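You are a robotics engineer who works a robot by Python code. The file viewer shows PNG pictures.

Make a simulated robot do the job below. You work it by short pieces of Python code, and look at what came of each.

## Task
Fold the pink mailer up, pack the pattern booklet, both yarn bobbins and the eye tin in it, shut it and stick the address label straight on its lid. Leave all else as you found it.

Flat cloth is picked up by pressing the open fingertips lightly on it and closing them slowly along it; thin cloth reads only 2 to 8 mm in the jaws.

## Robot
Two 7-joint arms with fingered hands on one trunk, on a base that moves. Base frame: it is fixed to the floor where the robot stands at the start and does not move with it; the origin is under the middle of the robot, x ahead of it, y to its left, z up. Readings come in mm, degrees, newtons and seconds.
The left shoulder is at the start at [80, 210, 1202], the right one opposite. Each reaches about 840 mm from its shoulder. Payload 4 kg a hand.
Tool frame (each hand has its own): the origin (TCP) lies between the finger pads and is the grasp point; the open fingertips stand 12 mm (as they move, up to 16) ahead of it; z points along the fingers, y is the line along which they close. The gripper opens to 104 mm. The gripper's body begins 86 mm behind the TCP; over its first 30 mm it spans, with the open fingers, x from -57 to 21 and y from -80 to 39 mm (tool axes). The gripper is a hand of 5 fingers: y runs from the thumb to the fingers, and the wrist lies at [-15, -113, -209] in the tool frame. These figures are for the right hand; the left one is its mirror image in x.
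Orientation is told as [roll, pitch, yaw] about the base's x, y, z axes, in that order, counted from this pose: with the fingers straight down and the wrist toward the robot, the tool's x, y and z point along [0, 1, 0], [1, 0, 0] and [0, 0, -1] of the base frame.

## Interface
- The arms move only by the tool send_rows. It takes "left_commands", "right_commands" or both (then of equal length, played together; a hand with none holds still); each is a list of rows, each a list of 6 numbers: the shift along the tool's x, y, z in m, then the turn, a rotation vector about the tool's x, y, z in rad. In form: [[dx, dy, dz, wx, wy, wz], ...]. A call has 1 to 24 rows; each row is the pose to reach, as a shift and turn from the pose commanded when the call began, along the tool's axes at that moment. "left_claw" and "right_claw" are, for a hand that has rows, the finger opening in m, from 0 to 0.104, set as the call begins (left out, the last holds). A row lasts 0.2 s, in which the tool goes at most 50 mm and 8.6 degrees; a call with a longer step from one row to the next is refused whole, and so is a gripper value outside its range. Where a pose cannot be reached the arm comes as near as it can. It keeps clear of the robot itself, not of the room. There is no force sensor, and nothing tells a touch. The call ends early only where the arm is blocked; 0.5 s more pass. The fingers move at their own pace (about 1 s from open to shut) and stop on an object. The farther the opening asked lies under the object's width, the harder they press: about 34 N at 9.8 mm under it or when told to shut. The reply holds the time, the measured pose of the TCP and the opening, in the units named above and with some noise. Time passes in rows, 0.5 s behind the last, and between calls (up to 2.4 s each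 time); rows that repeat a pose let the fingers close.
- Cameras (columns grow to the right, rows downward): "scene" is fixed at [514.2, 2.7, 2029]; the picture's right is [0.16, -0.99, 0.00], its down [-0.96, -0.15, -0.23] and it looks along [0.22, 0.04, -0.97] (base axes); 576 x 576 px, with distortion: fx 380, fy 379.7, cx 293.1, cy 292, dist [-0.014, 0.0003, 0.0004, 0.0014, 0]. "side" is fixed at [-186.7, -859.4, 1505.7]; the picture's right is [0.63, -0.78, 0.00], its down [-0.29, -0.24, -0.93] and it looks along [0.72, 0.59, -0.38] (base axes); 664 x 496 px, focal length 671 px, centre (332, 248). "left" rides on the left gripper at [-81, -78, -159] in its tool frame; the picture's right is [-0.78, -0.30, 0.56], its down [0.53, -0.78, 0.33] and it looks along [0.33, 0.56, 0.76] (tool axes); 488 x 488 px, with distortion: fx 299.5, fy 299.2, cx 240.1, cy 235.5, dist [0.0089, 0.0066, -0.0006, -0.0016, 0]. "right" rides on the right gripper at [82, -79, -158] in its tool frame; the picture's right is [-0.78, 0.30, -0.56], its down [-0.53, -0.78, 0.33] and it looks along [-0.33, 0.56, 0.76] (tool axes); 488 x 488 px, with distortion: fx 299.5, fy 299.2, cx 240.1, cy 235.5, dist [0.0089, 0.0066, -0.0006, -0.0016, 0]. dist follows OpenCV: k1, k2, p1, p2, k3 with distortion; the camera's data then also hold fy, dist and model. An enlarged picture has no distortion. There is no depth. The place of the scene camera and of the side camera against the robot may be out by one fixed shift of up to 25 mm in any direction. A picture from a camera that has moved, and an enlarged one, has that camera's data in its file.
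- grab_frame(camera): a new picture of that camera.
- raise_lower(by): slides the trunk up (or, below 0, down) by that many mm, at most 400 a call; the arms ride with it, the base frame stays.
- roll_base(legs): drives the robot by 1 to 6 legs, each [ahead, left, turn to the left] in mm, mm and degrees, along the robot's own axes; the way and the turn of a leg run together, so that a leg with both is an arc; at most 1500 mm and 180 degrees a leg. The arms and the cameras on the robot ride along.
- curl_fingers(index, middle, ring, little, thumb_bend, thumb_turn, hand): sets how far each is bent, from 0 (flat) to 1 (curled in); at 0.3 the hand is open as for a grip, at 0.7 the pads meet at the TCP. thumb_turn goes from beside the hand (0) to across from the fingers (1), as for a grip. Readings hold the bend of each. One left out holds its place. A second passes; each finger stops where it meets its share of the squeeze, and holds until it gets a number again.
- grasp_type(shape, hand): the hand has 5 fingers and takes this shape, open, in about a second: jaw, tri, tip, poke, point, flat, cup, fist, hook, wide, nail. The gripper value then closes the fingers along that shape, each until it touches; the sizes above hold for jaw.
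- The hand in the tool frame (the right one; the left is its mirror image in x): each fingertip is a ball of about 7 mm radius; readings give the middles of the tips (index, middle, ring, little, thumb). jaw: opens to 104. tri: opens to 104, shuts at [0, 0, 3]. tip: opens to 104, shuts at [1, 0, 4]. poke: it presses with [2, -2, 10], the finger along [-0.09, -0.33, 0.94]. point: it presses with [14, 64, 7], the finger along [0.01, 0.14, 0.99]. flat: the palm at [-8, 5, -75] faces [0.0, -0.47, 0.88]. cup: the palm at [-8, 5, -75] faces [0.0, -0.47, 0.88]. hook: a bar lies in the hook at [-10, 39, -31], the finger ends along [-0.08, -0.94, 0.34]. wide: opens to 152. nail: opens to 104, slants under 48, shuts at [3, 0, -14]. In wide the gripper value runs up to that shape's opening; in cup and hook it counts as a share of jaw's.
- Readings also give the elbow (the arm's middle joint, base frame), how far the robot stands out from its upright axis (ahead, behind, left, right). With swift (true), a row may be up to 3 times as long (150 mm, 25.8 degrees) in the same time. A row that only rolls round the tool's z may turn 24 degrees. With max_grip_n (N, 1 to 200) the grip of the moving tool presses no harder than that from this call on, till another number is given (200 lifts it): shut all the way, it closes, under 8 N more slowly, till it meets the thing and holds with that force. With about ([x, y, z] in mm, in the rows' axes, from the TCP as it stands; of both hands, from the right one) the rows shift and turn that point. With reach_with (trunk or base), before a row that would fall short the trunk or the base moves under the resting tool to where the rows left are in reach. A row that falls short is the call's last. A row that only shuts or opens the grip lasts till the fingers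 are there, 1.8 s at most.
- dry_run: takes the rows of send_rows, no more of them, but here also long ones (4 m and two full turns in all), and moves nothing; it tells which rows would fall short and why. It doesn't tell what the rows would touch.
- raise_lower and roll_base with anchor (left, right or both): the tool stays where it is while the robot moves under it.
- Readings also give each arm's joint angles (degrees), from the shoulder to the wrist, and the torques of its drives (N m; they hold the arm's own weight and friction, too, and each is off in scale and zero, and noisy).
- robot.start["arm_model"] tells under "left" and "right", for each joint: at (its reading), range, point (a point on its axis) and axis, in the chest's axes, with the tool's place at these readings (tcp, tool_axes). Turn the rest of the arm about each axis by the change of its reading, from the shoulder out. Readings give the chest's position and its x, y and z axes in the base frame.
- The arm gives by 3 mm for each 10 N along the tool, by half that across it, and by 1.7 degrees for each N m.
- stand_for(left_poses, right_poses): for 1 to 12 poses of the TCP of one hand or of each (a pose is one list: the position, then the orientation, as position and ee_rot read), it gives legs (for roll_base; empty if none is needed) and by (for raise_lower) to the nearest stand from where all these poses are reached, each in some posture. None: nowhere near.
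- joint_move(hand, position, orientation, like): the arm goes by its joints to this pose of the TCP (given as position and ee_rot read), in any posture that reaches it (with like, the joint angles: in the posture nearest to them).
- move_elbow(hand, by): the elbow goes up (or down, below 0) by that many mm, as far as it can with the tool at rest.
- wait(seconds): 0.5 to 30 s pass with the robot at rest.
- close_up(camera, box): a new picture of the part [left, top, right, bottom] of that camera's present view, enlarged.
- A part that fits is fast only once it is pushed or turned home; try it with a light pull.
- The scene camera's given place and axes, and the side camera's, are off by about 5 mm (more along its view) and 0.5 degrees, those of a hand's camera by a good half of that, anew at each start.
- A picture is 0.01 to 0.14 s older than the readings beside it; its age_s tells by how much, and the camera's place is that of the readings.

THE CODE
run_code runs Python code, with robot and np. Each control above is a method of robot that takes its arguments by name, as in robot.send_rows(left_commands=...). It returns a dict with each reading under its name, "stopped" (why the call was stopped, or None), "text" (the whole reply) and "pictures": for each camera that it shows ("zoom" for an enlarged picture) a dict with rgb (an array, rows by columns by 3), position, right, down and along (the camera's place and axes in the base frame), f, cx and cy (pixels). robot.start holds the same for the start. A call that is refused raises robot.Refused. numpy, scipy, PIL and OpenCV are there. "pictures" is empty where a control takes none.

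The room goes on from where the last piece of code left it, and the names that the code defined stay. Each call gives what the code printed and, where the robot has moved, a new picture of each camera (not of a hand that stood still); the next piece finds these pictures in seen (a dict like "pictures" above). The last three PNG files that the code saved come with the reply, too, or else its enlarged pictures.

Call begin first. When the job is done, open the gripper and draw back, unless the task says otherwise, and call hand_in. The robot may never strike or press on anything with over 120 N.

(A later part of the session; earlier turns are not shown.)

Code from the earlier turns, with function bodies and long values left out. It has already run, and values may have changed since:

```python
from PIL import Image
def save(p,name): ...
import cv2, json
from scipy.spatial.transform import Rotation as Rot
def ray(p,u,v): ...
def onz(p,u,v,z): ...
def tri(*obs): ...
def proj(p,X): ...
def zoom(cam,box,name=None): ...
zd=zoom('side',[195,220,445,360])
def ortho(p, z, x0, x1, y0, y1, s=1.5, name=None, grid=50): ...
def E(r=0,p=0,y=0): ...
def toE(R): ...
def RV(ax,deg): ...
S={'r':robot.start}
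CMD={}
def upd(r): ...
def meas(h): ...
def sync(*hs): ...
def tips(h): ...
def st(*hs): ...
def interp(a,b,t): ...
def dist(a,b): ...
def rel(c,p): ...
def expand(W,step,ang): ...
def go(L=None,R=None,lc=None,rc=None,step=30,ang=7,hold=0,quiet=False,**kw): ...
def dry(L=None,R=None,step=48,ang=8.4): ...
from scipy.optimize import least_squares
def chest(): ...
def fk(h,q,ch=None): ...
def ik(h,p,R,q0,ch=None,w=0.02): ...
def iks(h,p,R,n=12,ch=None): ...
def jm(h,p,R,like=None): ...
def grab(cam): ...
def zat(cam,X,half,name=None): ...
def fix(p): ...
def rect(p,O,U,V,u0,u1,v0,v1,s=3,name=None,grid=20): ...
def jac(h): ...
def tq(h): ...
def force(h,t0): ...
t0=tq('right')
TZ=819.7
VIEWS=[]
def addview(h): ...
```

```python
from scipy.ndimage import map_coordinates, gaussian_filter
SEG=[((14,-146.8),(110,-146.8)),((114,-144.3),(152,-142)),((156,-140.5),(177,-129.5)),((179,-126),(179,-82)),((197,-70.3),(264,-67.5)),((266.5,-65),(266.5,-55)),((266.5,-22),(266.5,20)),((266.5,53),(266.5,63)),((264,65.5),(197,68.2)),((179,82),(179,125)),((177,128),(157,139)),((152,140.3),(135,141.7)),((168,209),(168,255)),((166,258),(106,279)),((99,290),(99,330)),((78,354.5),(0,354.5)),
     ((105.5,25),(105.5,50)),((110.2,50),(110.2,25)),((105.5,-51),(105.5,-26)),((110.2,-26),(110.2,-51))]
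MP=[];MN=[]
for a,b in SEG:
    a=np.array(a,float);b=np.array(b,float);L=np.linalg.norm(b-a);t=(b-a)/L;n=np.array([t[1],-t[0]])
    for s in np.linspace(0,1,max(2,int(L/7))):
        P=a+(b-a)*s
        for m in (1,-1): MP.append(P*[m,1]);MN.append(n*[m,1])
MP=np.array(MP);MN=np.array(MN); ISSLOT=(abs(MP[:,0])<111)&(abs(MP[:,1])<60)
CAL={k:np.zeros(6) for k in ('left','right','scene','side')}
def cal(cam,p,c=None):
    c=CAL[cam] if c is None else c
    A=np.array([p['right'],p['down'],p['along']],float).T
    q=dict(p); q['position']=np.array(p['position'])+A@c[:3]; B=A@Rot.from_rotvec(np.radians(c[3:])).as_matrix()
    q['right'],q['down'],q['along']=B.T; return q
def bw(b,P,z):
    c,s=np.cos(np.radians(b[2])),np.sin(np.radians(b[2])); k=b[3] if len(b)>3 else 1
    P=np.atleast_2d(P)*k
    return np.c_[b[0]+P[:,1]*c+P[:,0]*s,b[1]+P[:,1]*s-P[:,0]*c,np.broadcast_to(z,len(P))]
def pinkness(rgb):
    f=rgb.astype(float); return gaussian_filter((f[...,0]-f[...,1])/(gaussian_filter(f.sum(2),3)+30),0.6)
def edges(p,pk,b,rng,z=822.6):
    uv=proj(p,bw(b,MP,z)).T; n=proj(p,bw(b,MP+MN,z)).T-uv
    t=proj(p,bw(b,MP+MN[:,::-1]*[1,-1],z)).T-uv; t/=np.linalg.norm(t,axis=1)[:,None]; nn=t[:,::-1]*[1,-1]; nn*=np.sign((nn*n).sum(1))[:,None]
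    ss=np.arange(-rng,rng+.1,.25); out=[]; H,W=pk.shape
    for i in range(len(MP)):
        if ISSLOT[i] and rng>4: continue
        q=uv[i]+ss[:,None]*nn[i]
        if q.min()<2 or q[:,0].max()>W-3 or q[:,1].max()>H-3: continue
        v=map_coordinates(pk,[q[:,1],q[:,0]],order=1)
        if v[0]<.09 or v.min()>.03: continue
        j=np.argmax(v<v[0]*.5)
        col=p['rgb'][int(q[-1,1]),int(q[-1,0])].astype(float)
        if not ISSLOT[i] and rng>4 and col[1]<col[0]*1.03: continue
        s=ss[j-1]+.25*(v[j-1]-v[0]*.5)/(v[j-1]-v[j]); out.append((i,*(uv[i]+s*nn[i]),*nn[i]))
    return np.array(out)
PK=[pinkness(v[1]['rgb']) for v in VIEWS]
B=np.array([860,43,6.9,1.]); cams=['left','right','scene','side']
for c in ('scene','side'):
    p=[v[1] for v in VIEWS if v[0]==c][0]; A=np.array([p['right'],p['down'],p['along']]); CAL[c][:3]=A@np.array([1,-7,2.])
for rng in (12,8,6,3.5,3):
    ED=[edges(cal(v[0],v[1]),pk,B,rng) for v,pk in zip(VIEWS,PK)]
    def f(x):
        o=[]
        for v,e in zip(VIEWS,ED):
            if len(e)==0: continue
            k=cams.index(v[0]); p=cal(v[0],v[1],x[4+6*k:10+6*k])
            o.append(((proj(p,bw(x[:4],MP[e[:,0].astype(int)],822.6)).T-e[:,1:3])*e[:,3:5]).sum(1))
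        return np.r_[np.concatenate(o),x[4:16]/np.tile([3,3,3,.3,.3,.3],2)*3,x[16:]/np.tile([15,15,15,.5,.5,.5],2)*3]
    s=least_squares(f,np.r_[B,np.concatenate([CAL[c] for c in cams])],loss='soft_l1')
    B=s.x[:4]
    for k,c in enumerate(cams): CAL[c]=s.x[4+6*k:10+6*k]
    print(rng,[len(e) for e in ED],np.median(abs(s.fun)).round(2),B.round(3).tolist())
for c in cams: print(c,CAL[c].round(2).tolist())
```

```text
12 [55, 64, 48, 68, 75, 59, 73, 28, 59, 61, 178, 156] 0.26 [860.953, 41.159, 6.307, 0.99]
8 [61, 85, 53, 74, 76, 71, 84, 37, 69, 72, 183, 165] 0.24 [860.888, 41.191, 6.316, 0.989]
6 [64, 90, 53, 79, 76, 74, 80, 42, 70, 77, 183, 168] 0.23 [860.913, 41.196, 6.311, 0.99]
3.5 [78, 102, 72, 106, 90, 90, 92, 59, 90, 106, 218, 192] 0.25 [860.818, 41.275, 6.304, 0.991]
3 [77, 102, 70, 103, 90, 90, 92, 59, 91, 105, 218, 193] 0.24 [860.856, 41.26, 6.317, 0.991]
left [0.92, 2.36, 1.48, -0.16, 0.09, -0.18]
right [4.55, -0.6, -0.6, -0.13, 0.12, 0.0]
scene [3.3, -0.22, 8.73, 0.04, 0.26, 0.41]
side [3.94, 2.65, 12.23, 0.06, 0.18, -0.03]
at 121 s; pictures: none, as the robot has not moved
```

```python
_grab=grab; _zoom=zoom
def grab(cam): return cal(cam,robot.grab_frame(camera=cam)['pictures'][cam])
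def zoom(cam,box,name=None): return cal(cam,_zoom(cam,box,name))
MP*=B[3]; B=B[:3].copy(); KS=.991
# box frame: u right, v back, w up (w=0 on the counter)
def BR(b=None):
    b=B if b is None else b; c,s=np.cos(np.radians(b[2])),np.sin(np.radians(b[2])); return np.array([[s,c,0],[-c,s,0],[0,0,1.]])
def W(u,v,w,b=None):
    b=B if b is None else b; return np.array([b[0],b[1],TZ])+BR(b)@np.array([u,v,w],float)
def toB(P,b=None):
    b=B if b is None else b; return (np.array(P,float)-[b[0],b[1],TZ])@BR(b)
def mir(P): return [(-a,b) for a,b in P]
PAN={'base':(None,None,None,[(-114.5,-72.5),(114.5,-72.5),(114.5,72.5),(-114.5,72.5)]),
 'F':('base',(0,-72.5),(-1,0),[(-111.5,-72.5),(111.5,-72.5),(111.5,-146.5),(-111.5,-146.5)]),
 'K':('base',(0,72.5),(1,0),[(-111.5,72.5),(111.5,72.5),(111.5,146),(-111.5,146)]),
 'L':('K',(0,146),(1,0),[(-103.5,146),(103.5,146),(103.5,286.5),(-103.5,286.5)]),
 'T':('L',(0,286.5),(1,0),[(-99,286.5),(99,286.5),(99,335),(93,348),(80,354.5),(-80,354.5),(-93,348),(-99,335)])}
for sd,m in (('r',1),('l',-1)):
    f=(lambda P:P) if m==1 else mir
    PAN['fe'+sd]=('F',(m*111.5,0),(0,-m),f([(111.5,-76),(175,-76),(179,-80),(179,-128.5),(154,-142),(111.5,-144.5)]))
    PAN['ke'+sd]=('K',(m*111.5,0),(0,-m),f([(111.5,75.5),(175,75.5),(179,79),(179,127),(154,140),(111.5,143)]))
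    PAN['w'+sd]=('L',(m*103.5,0),(0,-m),f([(103.5,148),(116,150),(130,158),(148,177),(168,207),(168,257),(103.5,280)]))
    PAN['o'+sd]=('base',(m*114.5,0),(0,-m),f([(114.5,-73.5),(188.5,-73.5),(188.5,73.5),(114.5,73.5)]))
    PAN['s'+sd]=('o'+sd,(m*188.5,0),(0,-m),f([(188.5,-69.5),(195,-69.5),(195,69.5),(188.5,69.5)]))
    PAN['i'+sd]=('s'+sd,(m*195,0),(0,-m),f([(195,-69.5),(266.5,-66.5),(266.5,66.5),(195,69.5)]))
ANG={k:0. for k in PAN if k!='base'}
def ptf(k,A=None):
    A=ANG if A is None else A
    if k=='base': return np.eye(3),np.zeros(3)
    par,o,ax,_=PAN[k]; R,t=ptf(par,A); o=np.array([o[0]*KS,o[1]*KS,1.5]); Ri=RV([*ax,0],A[k])
    return R@Ri,R@(o-Ri@o)+t
def ppt(k,u,v,w=1.5,A=None):
    R,t=ptf(k,A); return R@np.array([u*KS,v*KS,w])+t
def overlay(p,name=None,A=None,b=None,keys=None):
    im=p['rgb'].copy()
    for k in (keys or PAN):
        P=np.array([W(*ppt(k,u,v,1.5,A),b) for u,v in PAN[k][3]])
        if ((P-p['position'])@p['along']).min()<20: continue
        cv2.polylines(im,[(proj(p,P).T*16).astype(np.int32)],True,(0,255,255),1,cv2.LINE_AA,4)
    if name: Image.fromarray(im).save(name)
    return im
def sheet(ims,name,cols=2,h=None):
    h=h or max(i.shape[0] for i in ims); ims=[cv2.resize(i,(int(i.shape[1]*h/i.shape[0]),h),interpolation=cv2.INTER_CUBIC) for i in ims]
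    rows=[np.hstack(ims[i:i+cols]) for i in range(0,len(ims),cols)]; w=max(r.shape[1] for r in rows)
    Image.fromarray(np.vstack([np.pad(r,((0,0),(0,w-r.shape[1]),(0,0))) for r in rows])).save(name)
p=zoom('scene',[195,150,495,450]); overlay(p,'a.png')
_=ortho(p,TZ,560,1000,-600,350,1.2,'b.png')
```

```text
at 121 s; pictures: a.png, b.png
```

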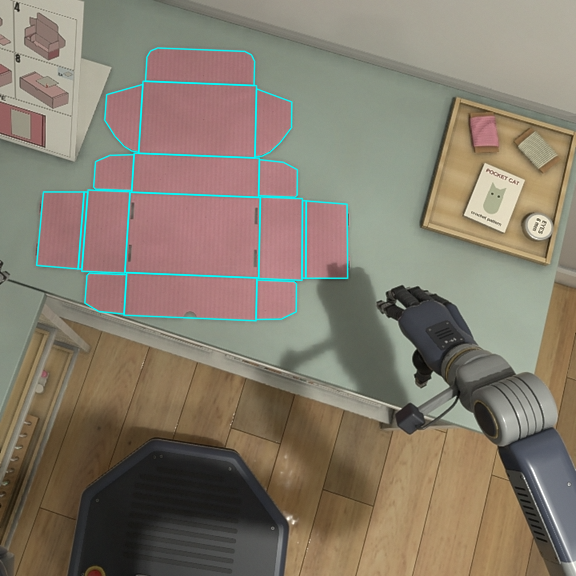

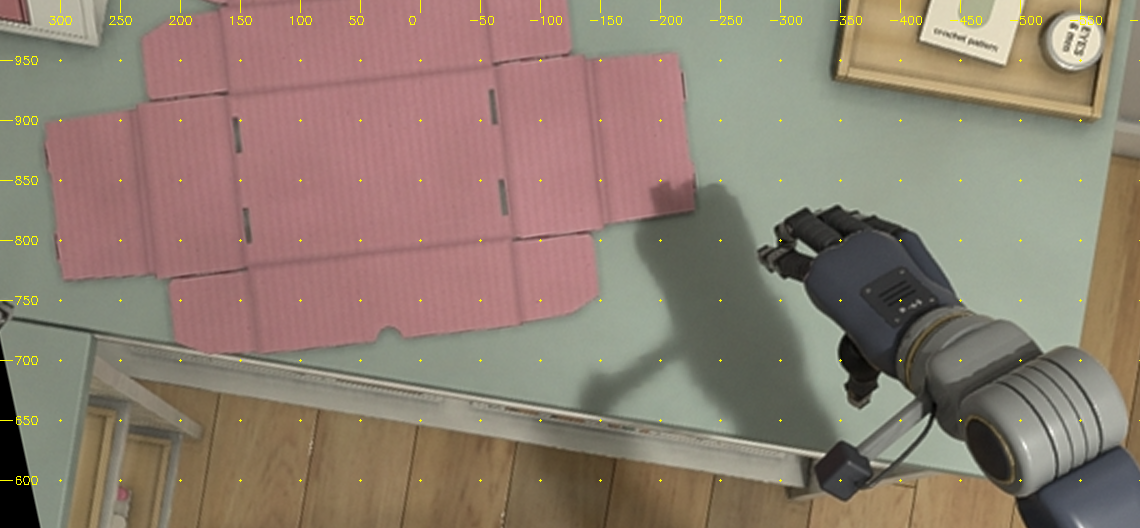

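```python
TA=np.array([np.cos(np.radians(-8.5)),np.sin(np.radians(-8.5)),0]); TR=np.array([TA[1],-TA[0],0]); T0=np.array([720,272,TZ])
def toT(P): d=np.array(P)-T0; return np.array([d@TR,d@TA,d[2]])
x,y,hd=S['r']['robot x, y, heading']
r=upd(robot.roll_base(legs=[[350-x,-2-y+6,-8.5-hd]])); sync(); print(r['robot x, y, heading'],r['stopped'],toT([*r['robot x, y, heading'][:2],0]))
r=upd(robot.raise_lower(by=-40)); sync(); print(r['chest position'])
def HB(yaw,pitch=0,roll=0,b=None): return E(roll,pitch,yaw+(B if b is None else b)[2])
def touch(h,d,maxd,step=1.5,fmax=5,verbose=True):
    d=np.array(d,float); d/=np.linalg.norm(d); key='L' if h=='left' else 'R'
    p0,R=CMD[h]; go(**{key:(p0+d*.5,R)},quiet=True); t0=tq(h); s=.5
    while s<maxd:
        s+=step; go(**{key:(p0+d*s,R)},quiet=True); f=force(h,t0)
        if -f@d>fmax: break
    if verbose: print(h,'touch after',s,'f',f,'cmd',toB(CMD[h][0]),'meas',toB(meas(h)[0]))
    return s<maxd
go(R=[(W(0,0,100),HB(30,-.7)),(W(0,0,21),HB(30,-.7))],rc=104)
touch('right',[0,0,-1],14,fmax=8); print(toB(tips('right')))
```

```text
[352.7, -2.0, -8.4] None [ 325.3 -322.8 -819.7]
[354.5, -1.2, 1264.2]
right pos [862.3  39.6 840.4] rot [-0.2 -1.  35.9] err [ 1.4 -1.7 -0.3] aerr [ 0.  -0.4 -0.4] w 103.7 q [  7.  54. -88.  71.  36. -47.  31.]
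right touch after 14.0 f [0.5 0.1 7.5] cmd [0. 0. 7.] meas [-1.4  2.2 13.5]
[[-35.4  49.8  12.5]
 [-20.7  57.8  10.8]
 [ -6.8  67.1  15.9]
 [  8.8  71.6  34.2]
 [ 28.4 -50.6  11.4]]
at 133 s; pictures: scene, right, left, side
```

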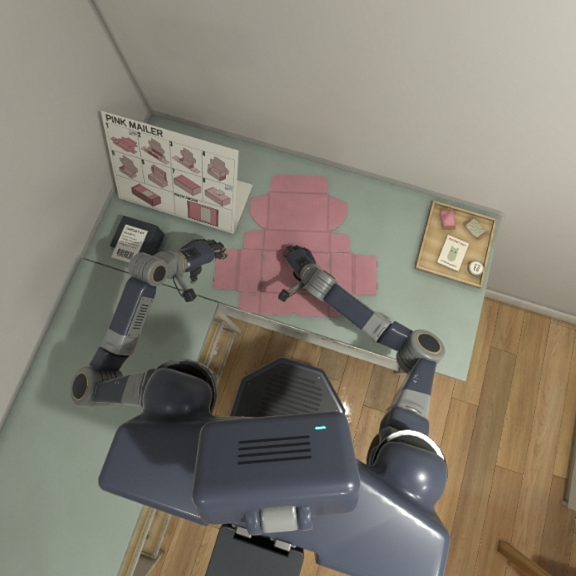

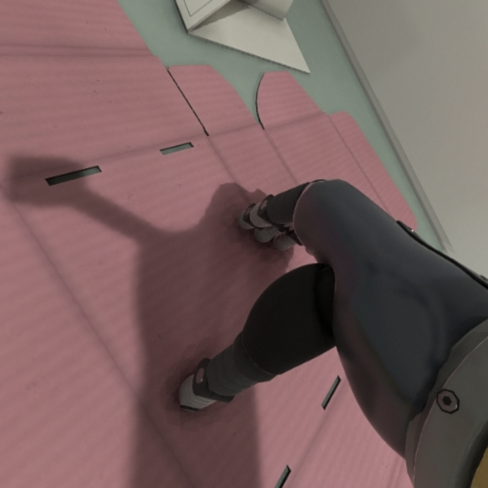

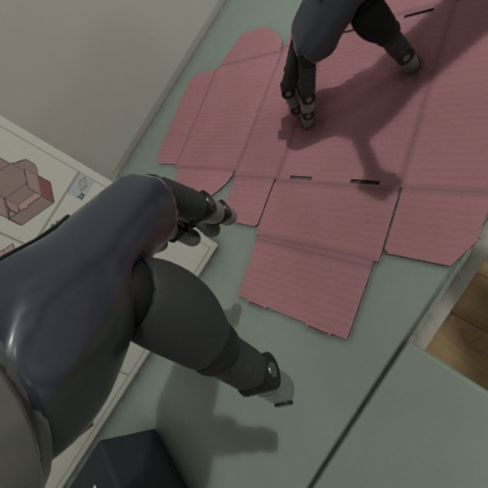

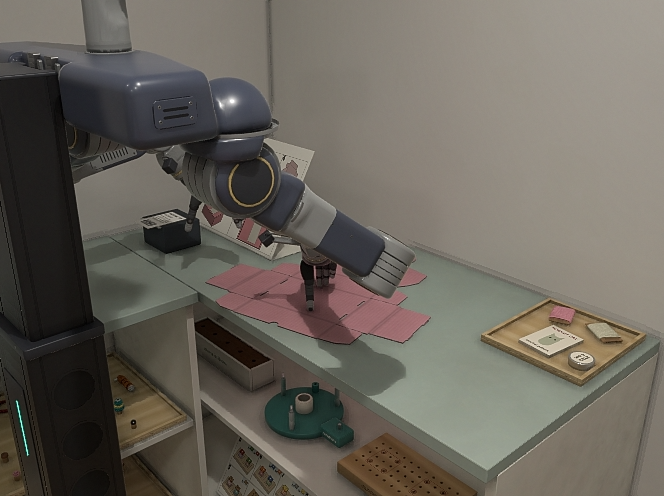

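```python
Pt=T0+TA*108+TR*310; B1=np.array([Pt[0],Pt[1],-8.5])
go(R=(W(0,0,10),HB(30,-.7)))
go(R=(W(0,0,10,B1),HB(30,-.7,b=B1)),step=6,ang=1)
def fitflat(p,b0,rngs=(14,8,4),sel=None):
    pk=pinkness(p['rgb']); b=np.array(b0,float)
    for rng in rngs:
        e=edges(p,pk,b,rng)
        if sel is not None: e=e[sel[e[:,0].astype(int)]]
        s=least_squares(lambda x:((proj(p,bw(x,MP[e[:,0].astype(int)],822.6)).T-e[:,1:3])*e[:,3:5]).sum(1),b,loss='soft_l1'); b=s.x
    print('fit',b,len(e),np.median(abs(s.fun)).round(2)); return b
p=zoom('scene',[200,160,440,400]); B=fitflat(p,B1,(25,14,8,4)); overlay(p,'a.png'); print(toT(W(0,0,0)))
```

```text
right pos [862.2  41.  833.1] rot [-0.2 -1.3 35.9] err [ 1.3 -0.3  3.4] aerr [ 0.2 -0.6 -0.4] w 97.0 q [  6.  53. -88.  70.  35. -45.  31.]
right pos [784.4 -51.5 832.7] rot [ 0.  -0.9 21.2] err [ 3.4 -0.9  3. ] aerr [ 0.1 -0.2 -0.3] w 94.2 q [  35.   41. -101.   96.   14.  -59.   46.]
fit [776.3 -45.1 -10.1] 19 0.68
[305.3 102.5   0. ]
at 139 s; pictures: scene, right, side, a.png
```

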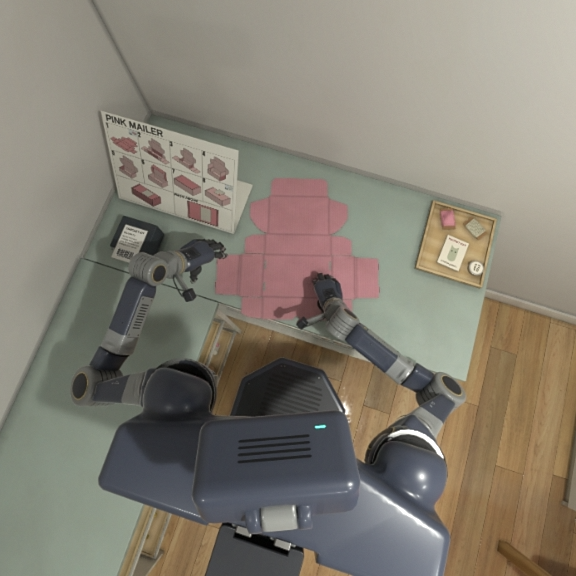

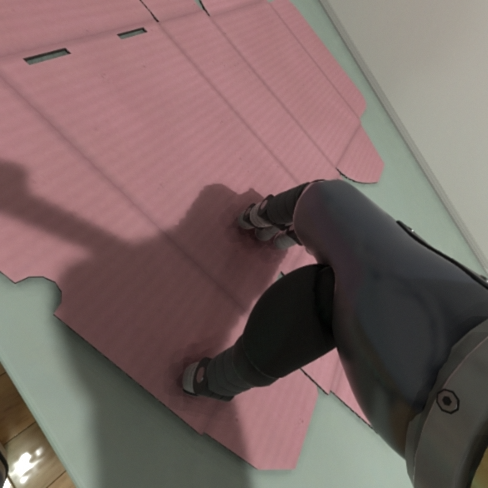

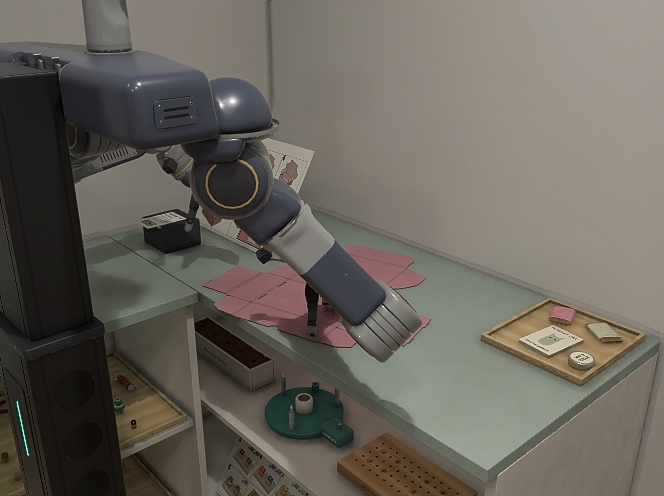

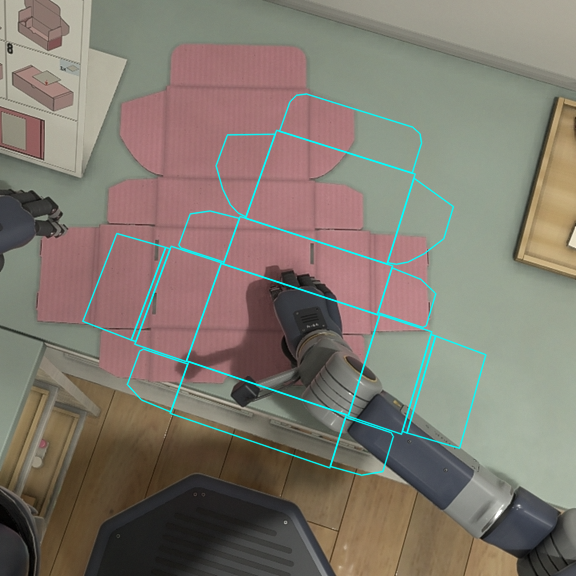

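```python
p,R=CMD['right']; go(R=[(p+[0,0,60],R),([740,-300,930],E(0,0,30))])
p=zoom('scene',[200,160,400,360]); B=fitflat(p,[850,36,6.5],(25,14,8,4)); overlay(p,'a.png'); print(toT(W(0,0,0)))
```

```text
right pos [ 739.9 -300.8  931. ] rot [ 0.1 -0.3 29.8] err [-0.1 -0.8  1. ] aerr [ 0.2 -0.2 -0.2] w 103.8 q [  82.   72. -106.  110.   73.  -45.   -8.]
fit [848.2  33.6   7.3] 212 0.13
[216.8 162.1   0. ]
at 144 s; pictures: scene, right, side, a.png
```

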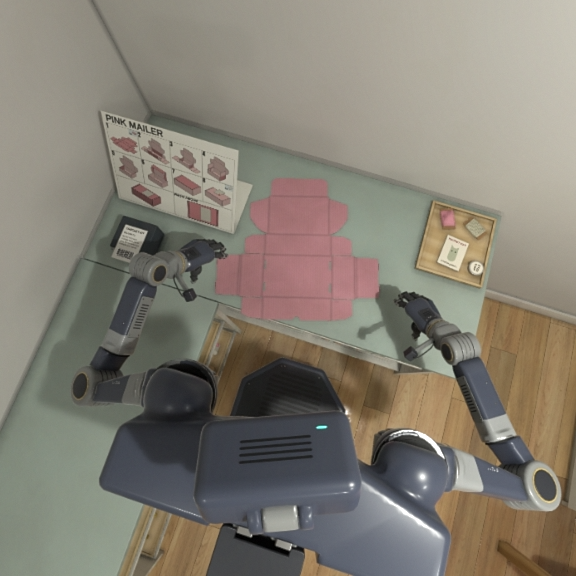

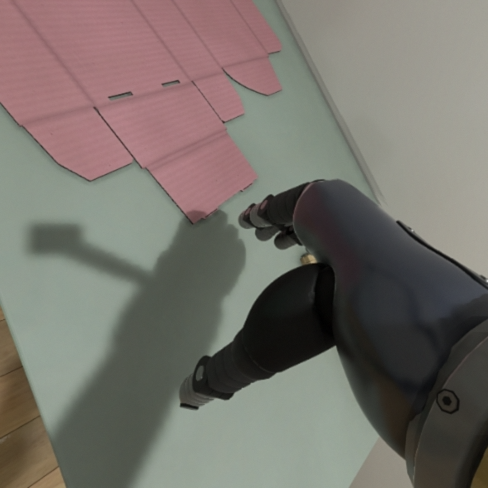

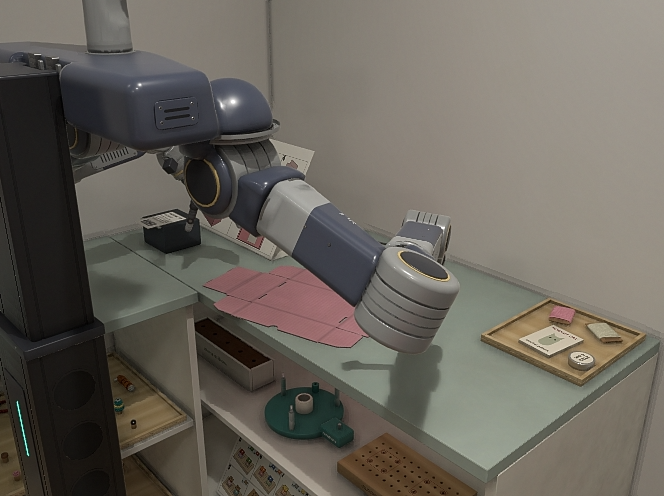

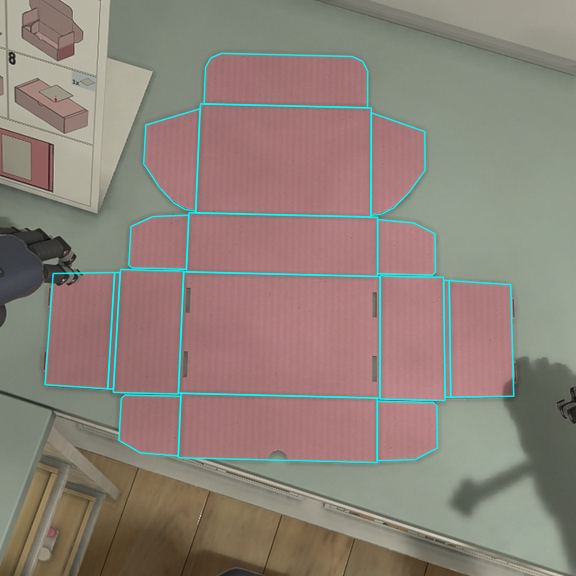

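```python
upd(robot.grasp_type(shape='nail',hand='right'))
go(L=([680,290,1010],E(0,-10,-45)),R=([740,-120,960],E(30,0,15)),rc=40)
pl=grab('left'); C=pl['position']; print(C)
P=np.array([800,-10,960.]); x=(C-P)/np.linalg.norm(C-P); y=np.cross(x,[0,0,1.]); y/=np.linalg.norm(y); Rr=np.c_[x,y,np.cross(x,y)]; print(toE(Rr))
go(R=(P,Rr))
def toolview(cam,h,name=None,c=(0,0,-40),half=75):
    p,R=meas(h); z=zat(cam,p+R@np.array(c),half); return rect(z,p,R[:,1],-R[:,2],-90,110,-25,120,4,name,grid=10)
ims=[toolview('left','right')]
go(rc=104,hold=3); ims.append(toolview('left','right'))
upd(robot.grasp_type(shape='jaw',hand='right')); upd(robot.wait(seconds=1)); ims.append(toolview('left','right'))
go(rc=0,hold=3); ims.append(toolview('left','right'))
sheet(ims,'a.png')
```

```text
left pos [ 690.9  289.9 1006.5] rot [  0.   -9.2 -44.4] err [10.9 -0.1 -3.5] aerr [0.6 0.6 0.6] w 103.6 q [ 108.   19.  -48.  122.   72. -115.  -52.]
right pos [ 740.6 -119.5  961.4] rot [30.   0.  14.9] err [0.6 0.5 1.4] aerr [ 0.   0.  -0.1] w 39.6 q [  68.   57. -102.  115.   62.  -48.   34.]
[ 560.2  303.9 1148.4]
[25.5  0.  37.4]
right pos [801.4 -10.2 961.5] rot [25.2  0.1 37.1] err [ 1.4 -0.2  1.5] aerr [-0.3 -0.1 -0.3] w 39.6 q [ 31.  63. -88.  91.  77. -50.  18.]
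right pos [799.6  -9.9 961.3] rot [25.2  0.  37.1] err [-0.4  0.1  1.3] aerr [-0.2 -0.2 -0.3] w 96.6 q [ 31.  63. -88.  91.  77. -50.  18.]
right pos [799.6  -9.9 961.3] rot [25.2  0.  36.9] err [-0.4  0.1  1.3] aerr [-0.2 -0.2 -0.5] w 20.9 q [ 31.  63. -88.  91.  77. -50.  18.]
at 164 s; pictures: scene, right, left, side, a.png
```

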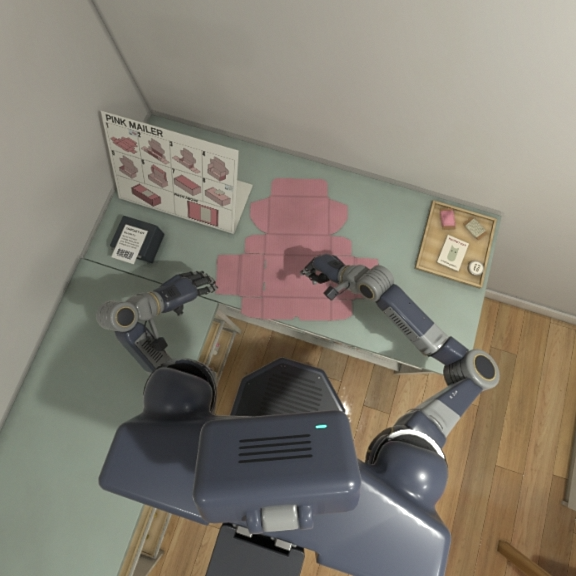

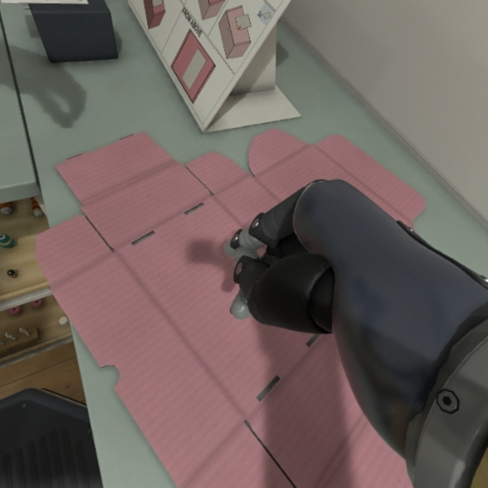

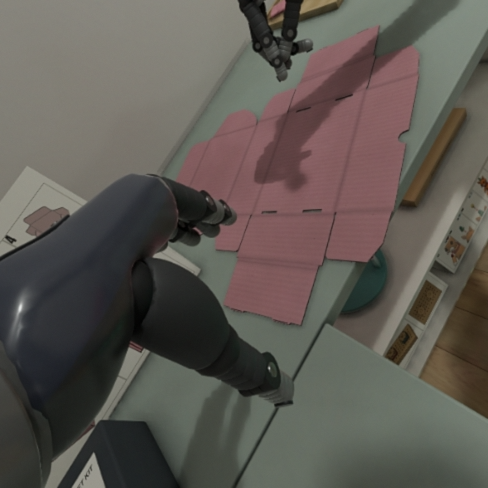

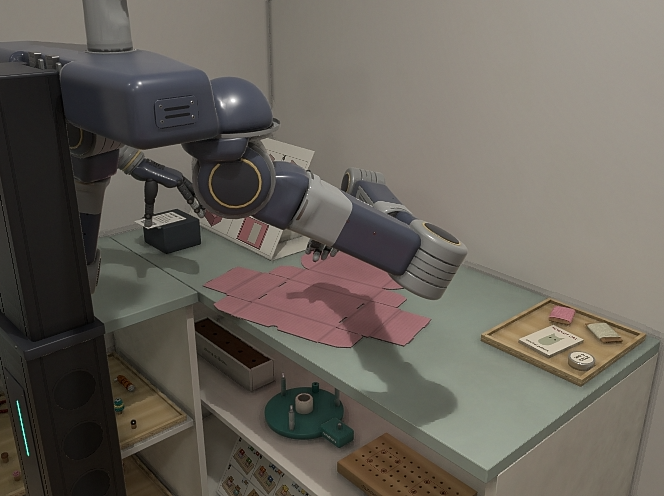

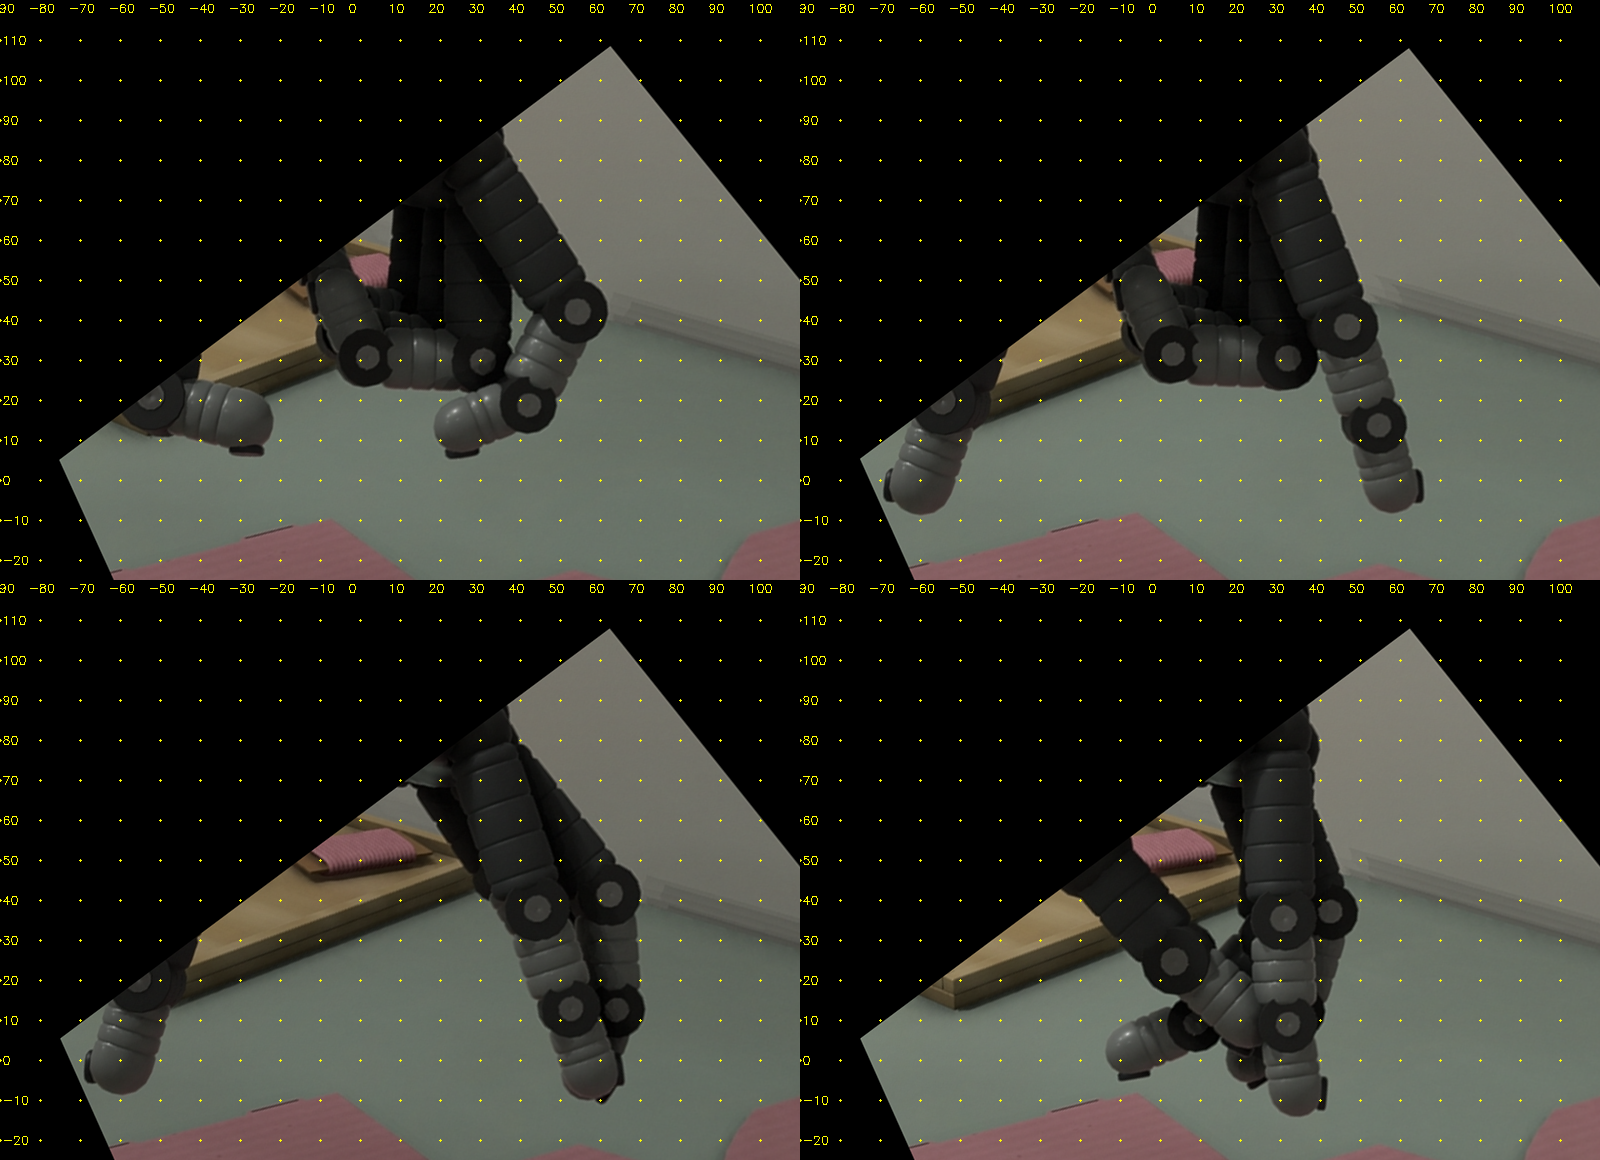

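```python
def curl(h,f=None,tb=None,tt=None,wait=0,**kw):
    a={}
    if f is not None:
        f=[f]*4 if np.isscalar(f) else f
        a.update({k:float(v) for k,v in zip(('index','middle','ring','little'),f) if v is not None})
    if tb is not None: a['thumb_bend']=float(tb)
    if tt is not None: a['thumb_turn']=float(tt)
    r=upd(robot.curl_fingers(hand=h,**a))
    if wait: r=upd(robot.wait(seconds=wait))
    print(h,r[h+'_bend'],r[h+'_fingertips'])
def shape(h,s,w=None):
    upd(robot.grasp_type(shape=s,hand=h)); upd(robot.wait(seconds=.6))
    if w is not None: go(**{h[0]+'c':w},hold=3,quiet=True)
    print(h,s,S['r'][h+'_fingertips'])
print(S['r']['right_fingertips'],S['r']['left_elbow'])
sync('left')
go(R=(W(90,-170,120),HB(10)),rc=104)
go(L=(W(-130,-10,120),HB(-70)),lc=70)
print(upd(robot.move_elbow(hand='left',by=80))['left_elbow'])
go(L=[(W(-55,-15,80),HB(-85,-1)),(W(-55,-15,20),HB(-85,-1))])
touch('left',[0,0,-1],12,fmax=6)
shape('right','nail',40); curl('right',f=[.92,None,None,None],wait=.5)
print(S['r']['left_elbow'],S['r']['right_elbow'])
```

```text
[[5.7, 35.1, 7.4], [-10.4, -7.0, -2.3], [-27.1, 24.0, 1.2], [-43.6, 26.8, -11.3], [3.6, 22.4, -9.5]] [434.2, 276.0, 977.2]
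right pos [691.5 -75.9 940.3] rot [ 0.  -0.6 17.1] err [0.5 1.3 0.6] aerr [ 0.2 -0.6 -0.2] w 103.0 q [  38.   58. -109.  126.   20.  -80.   68.]
left pos [820.4 160.8 938.5] rot [  0.    0.2 -62.6] err [-1.4 -0.5 -1.2] aerr [0.2 0.1 0.1] w 72.6 q [ 66.  31. -58. 102.  57. -91. -45.]
[533.4, 425.1, 1083.2]
left pos [825.7  88.  839.9] rot [ -0.2  -1.  -77.8] err [-0.7  1.7  0.2] aerr [-0.   0.2 -0.1] w 72.7 q [ 63.  45. -90.  86.  75. -62. -53.]
left touch after 8.0 f [-0.4  0.   6.3] cmd [-55. -15.  12.] meas [-55.  -15.2  15. ]
right nail [[0.7, 27.6, -13.5], [-8.6, -4.4, -46.8], [-24.9, -7.6, -55.2], [-36.7, -7.7, -61.4], [0.8, -28.0, -15.4]]
right [0.92, 0.93, 0.95, 0.96, 0.43, 1.0] [[4.2, -15.1, -43.1], [-8.6, -4.4, -46.8], [-24.9, -7.6, -55.2], [-36.7, -7.7, -61.4], [0.8, -28.0, -15.4]]
[573.4, 378.4, 1054.1] [566.2, -422.3, 1108.0]
at 182 s; pictures: scene, right, left, side
```

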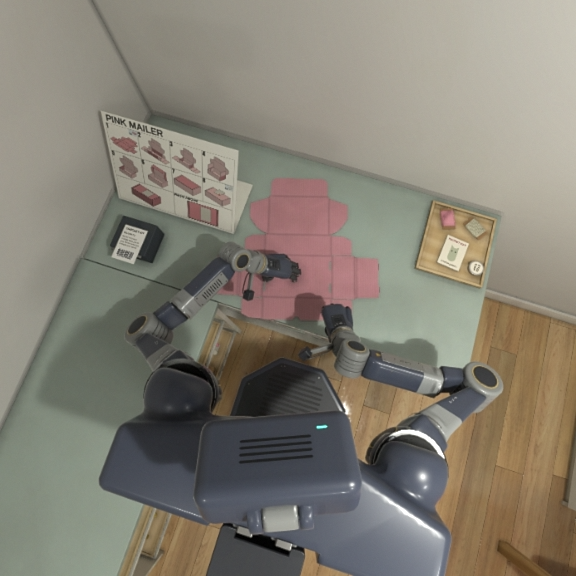

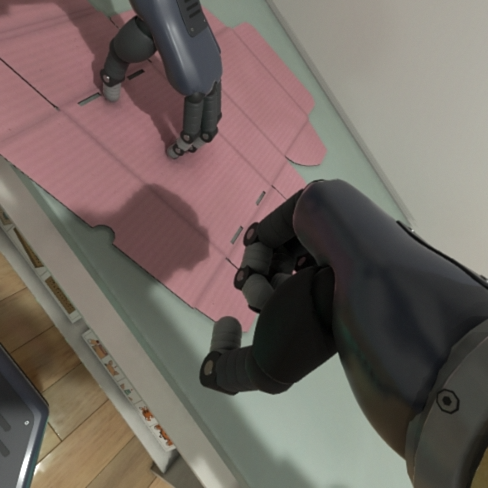

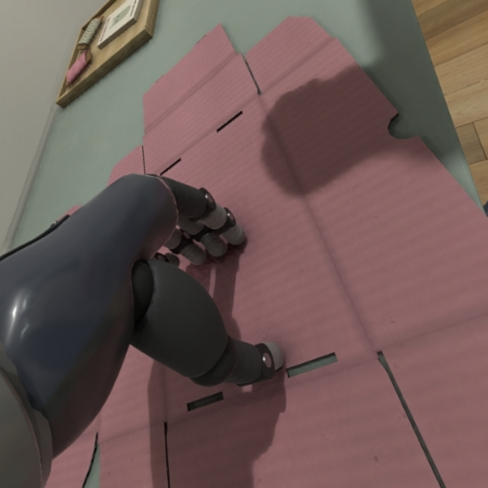

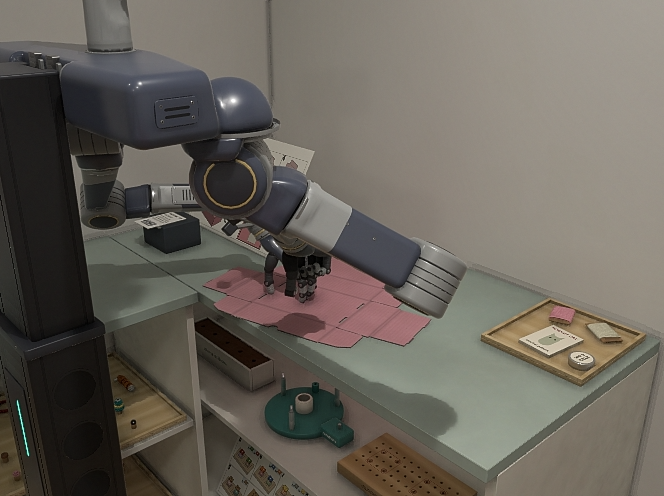

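```python
def at(P,R,pt): return (np.array(P,float)-R@np.array(pt,float),R)
NAIL=np.array([.8,-23.5,-6.8])
Rn=HB(3,2)
go(R=[at(W(70,-155,40),Rn,NAIL),at(W(70,-155,4),Rn,NAIL)])
touch('right',[0,0,-1],10,step=1,fmax=3)
def ptB(h,pt,cmd=False):
    p,R=CMD[h] if cmd else meas(h); return toB(p+R@np.array(pt,float))
print(ptB('right',NAIL),ptB('right',NAIL,1)); t0=tq('right'); ims=[]
for i in range(6):
    p,R=CMD['right']; go(R=(p+BR()@[0,3,0],R),quiet=True); print(ptB('right',NAIL),ptB('right',NAIL,1),force('right',t0)@BR())
    if i in (1,3,5): ims.append(zat('right',W(70,-145,5),45)['rgb'])
ims.append(zat('side',W(70,-145,10),40)['rgb'])
sheet(ims,'a.png')
```

```text
right pos [727.2 -52.4 816.5] rot [0.1 1.7 9.9] err [ 0.8 -0.3  0.4] aerr [ 0.2 -0.3 -0.4] w 16.5 q [  31.   47. -115.  102.    8.  -69.   75.]
right touch after 7.5 f [1.1 1.1 3.4] cmd [  69.6 -131.7  -11.1] meas [  69.6 -130.9   -9. ]
[  69.9 -154.2   -1.5] [  70.  -155.    -3.5]
[  69.1 -152.6   -1.2] [  70.  -152.    -3.5] [ 0.5 -1.6  0.7]
[  70.2 -149.    -0.3] [  70.  -149.    -3.5] [ 0.7 -2.   0.5]
[  70.7 -145.7   -1.3] [  70.  -146.    -3.5] [ 0.4 -2.6  1.8]
[  70.8 -143.4    0.4] [  70.  -143.    -3.5] [ 0.2 -3.   0.7]
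[  69.  -141.1   -1.4] [  70.  -140.    -3.5] [-1.1 -2.1 -0.7]
[  69.4 -137.6   -0.9] [  70.  -137.    -3.5] [ 1.  -4.6  1.9]
at 191 s; pictures: scene, right, side, a.png
```

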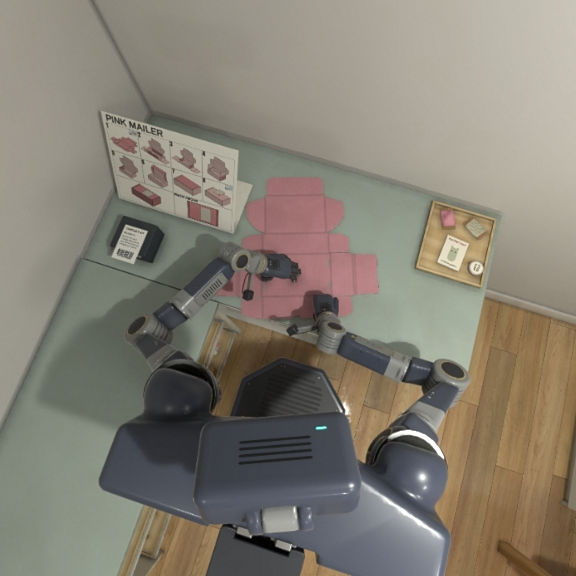

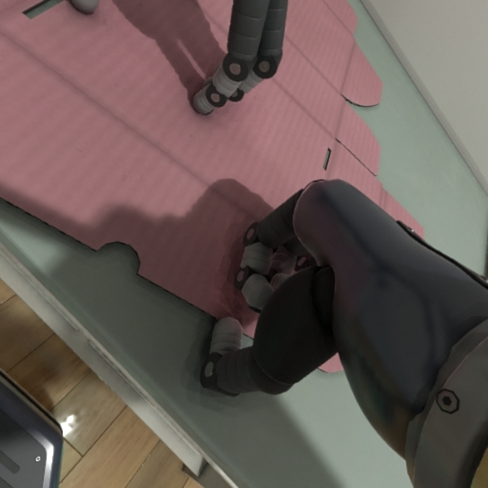

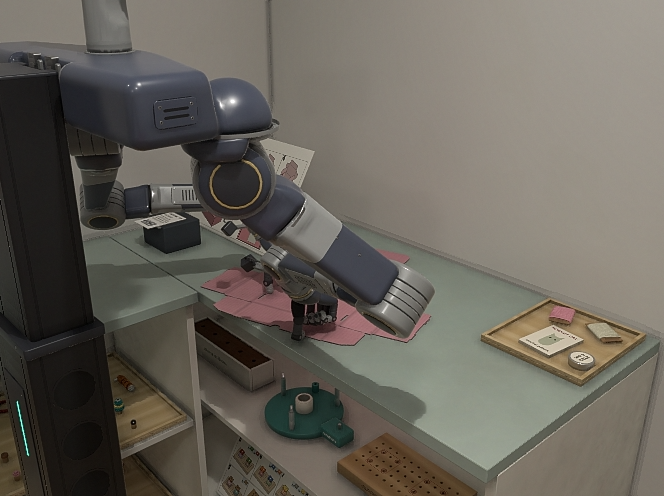

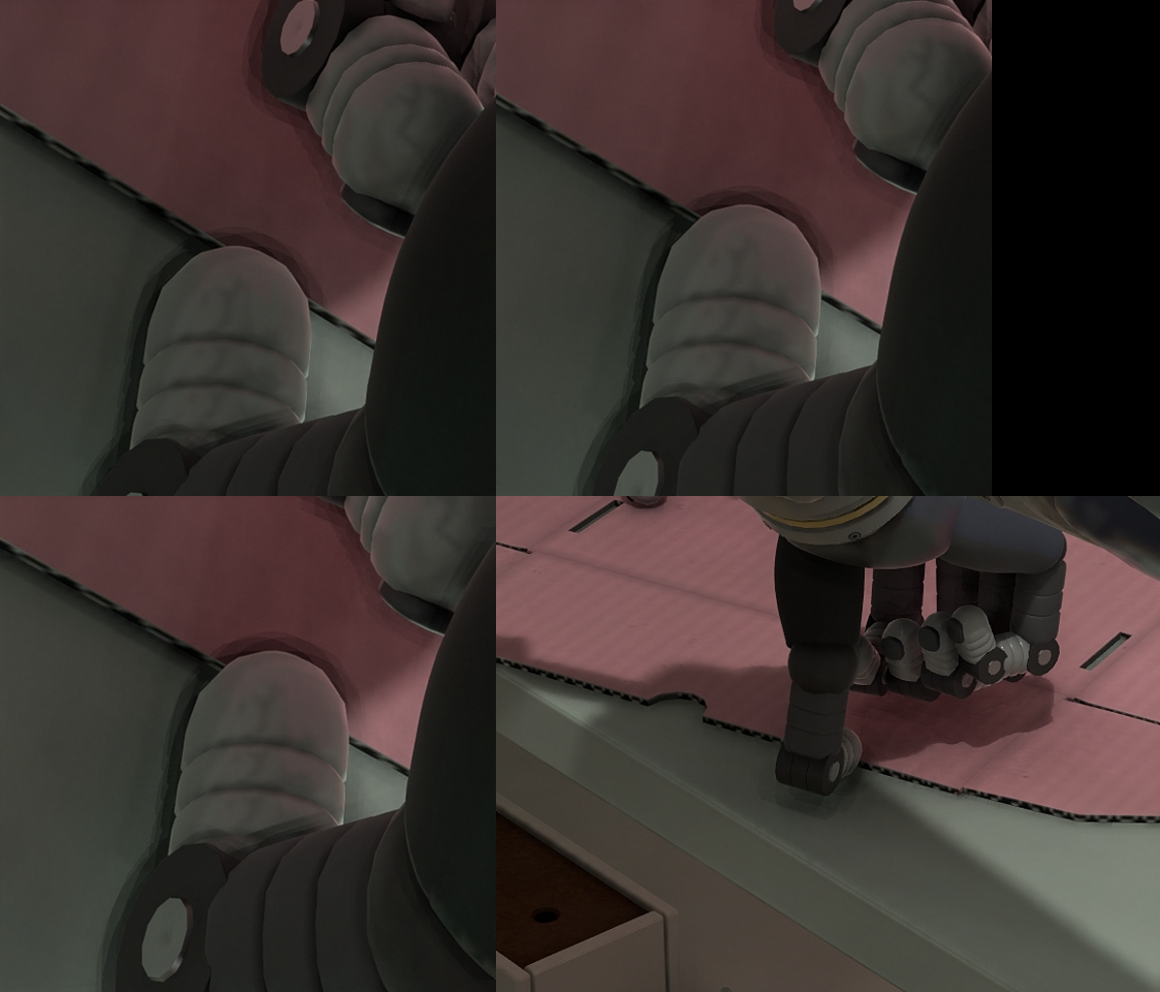

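```python
p=zoom('scene',[200,160,400,360]); B=fitflat(p,B+[2,3,2],(14,8,4)); print(ptB('right',NAIL),S['r']['right_fingertips'][4])
ims=[]
for i in range(4):
    p,R=CMD['right']; go(R=(p+BR()@[0,.8,4],R),quiet=True); print(ptB('right',NAIL),ptB('right',NAIL,1),force('right',t0)@BR())
    ims.append(zat('side',W(70,-145,10),40)['rgb'])
sheet(ims,'a.png')
```

```text
fit [852.3  37.8   9.6] 181 0.12
[  67.3 -145.    -0.9] [1.1, -28.9, -15.0]
[  68.2 -143.4   -0.6] [  67.9 -143.6    0.5] [-0.1 -0.3 -4.7]
[  68.9 -141.7    5.4] [  67.9 -142.8    4.5] [ 0.1 -1.3 -6.9]
[  68.  -140.7   10. ] [  67.9 -142.     8.5] [ 0.2  0.9 -4.4]
[  69.3 -140.4   12. ] [  67.9 -141.2   12.5] [ 0.  -0.6 -4.8]
at 194 s; pictures: scene, right, side, a.png
```

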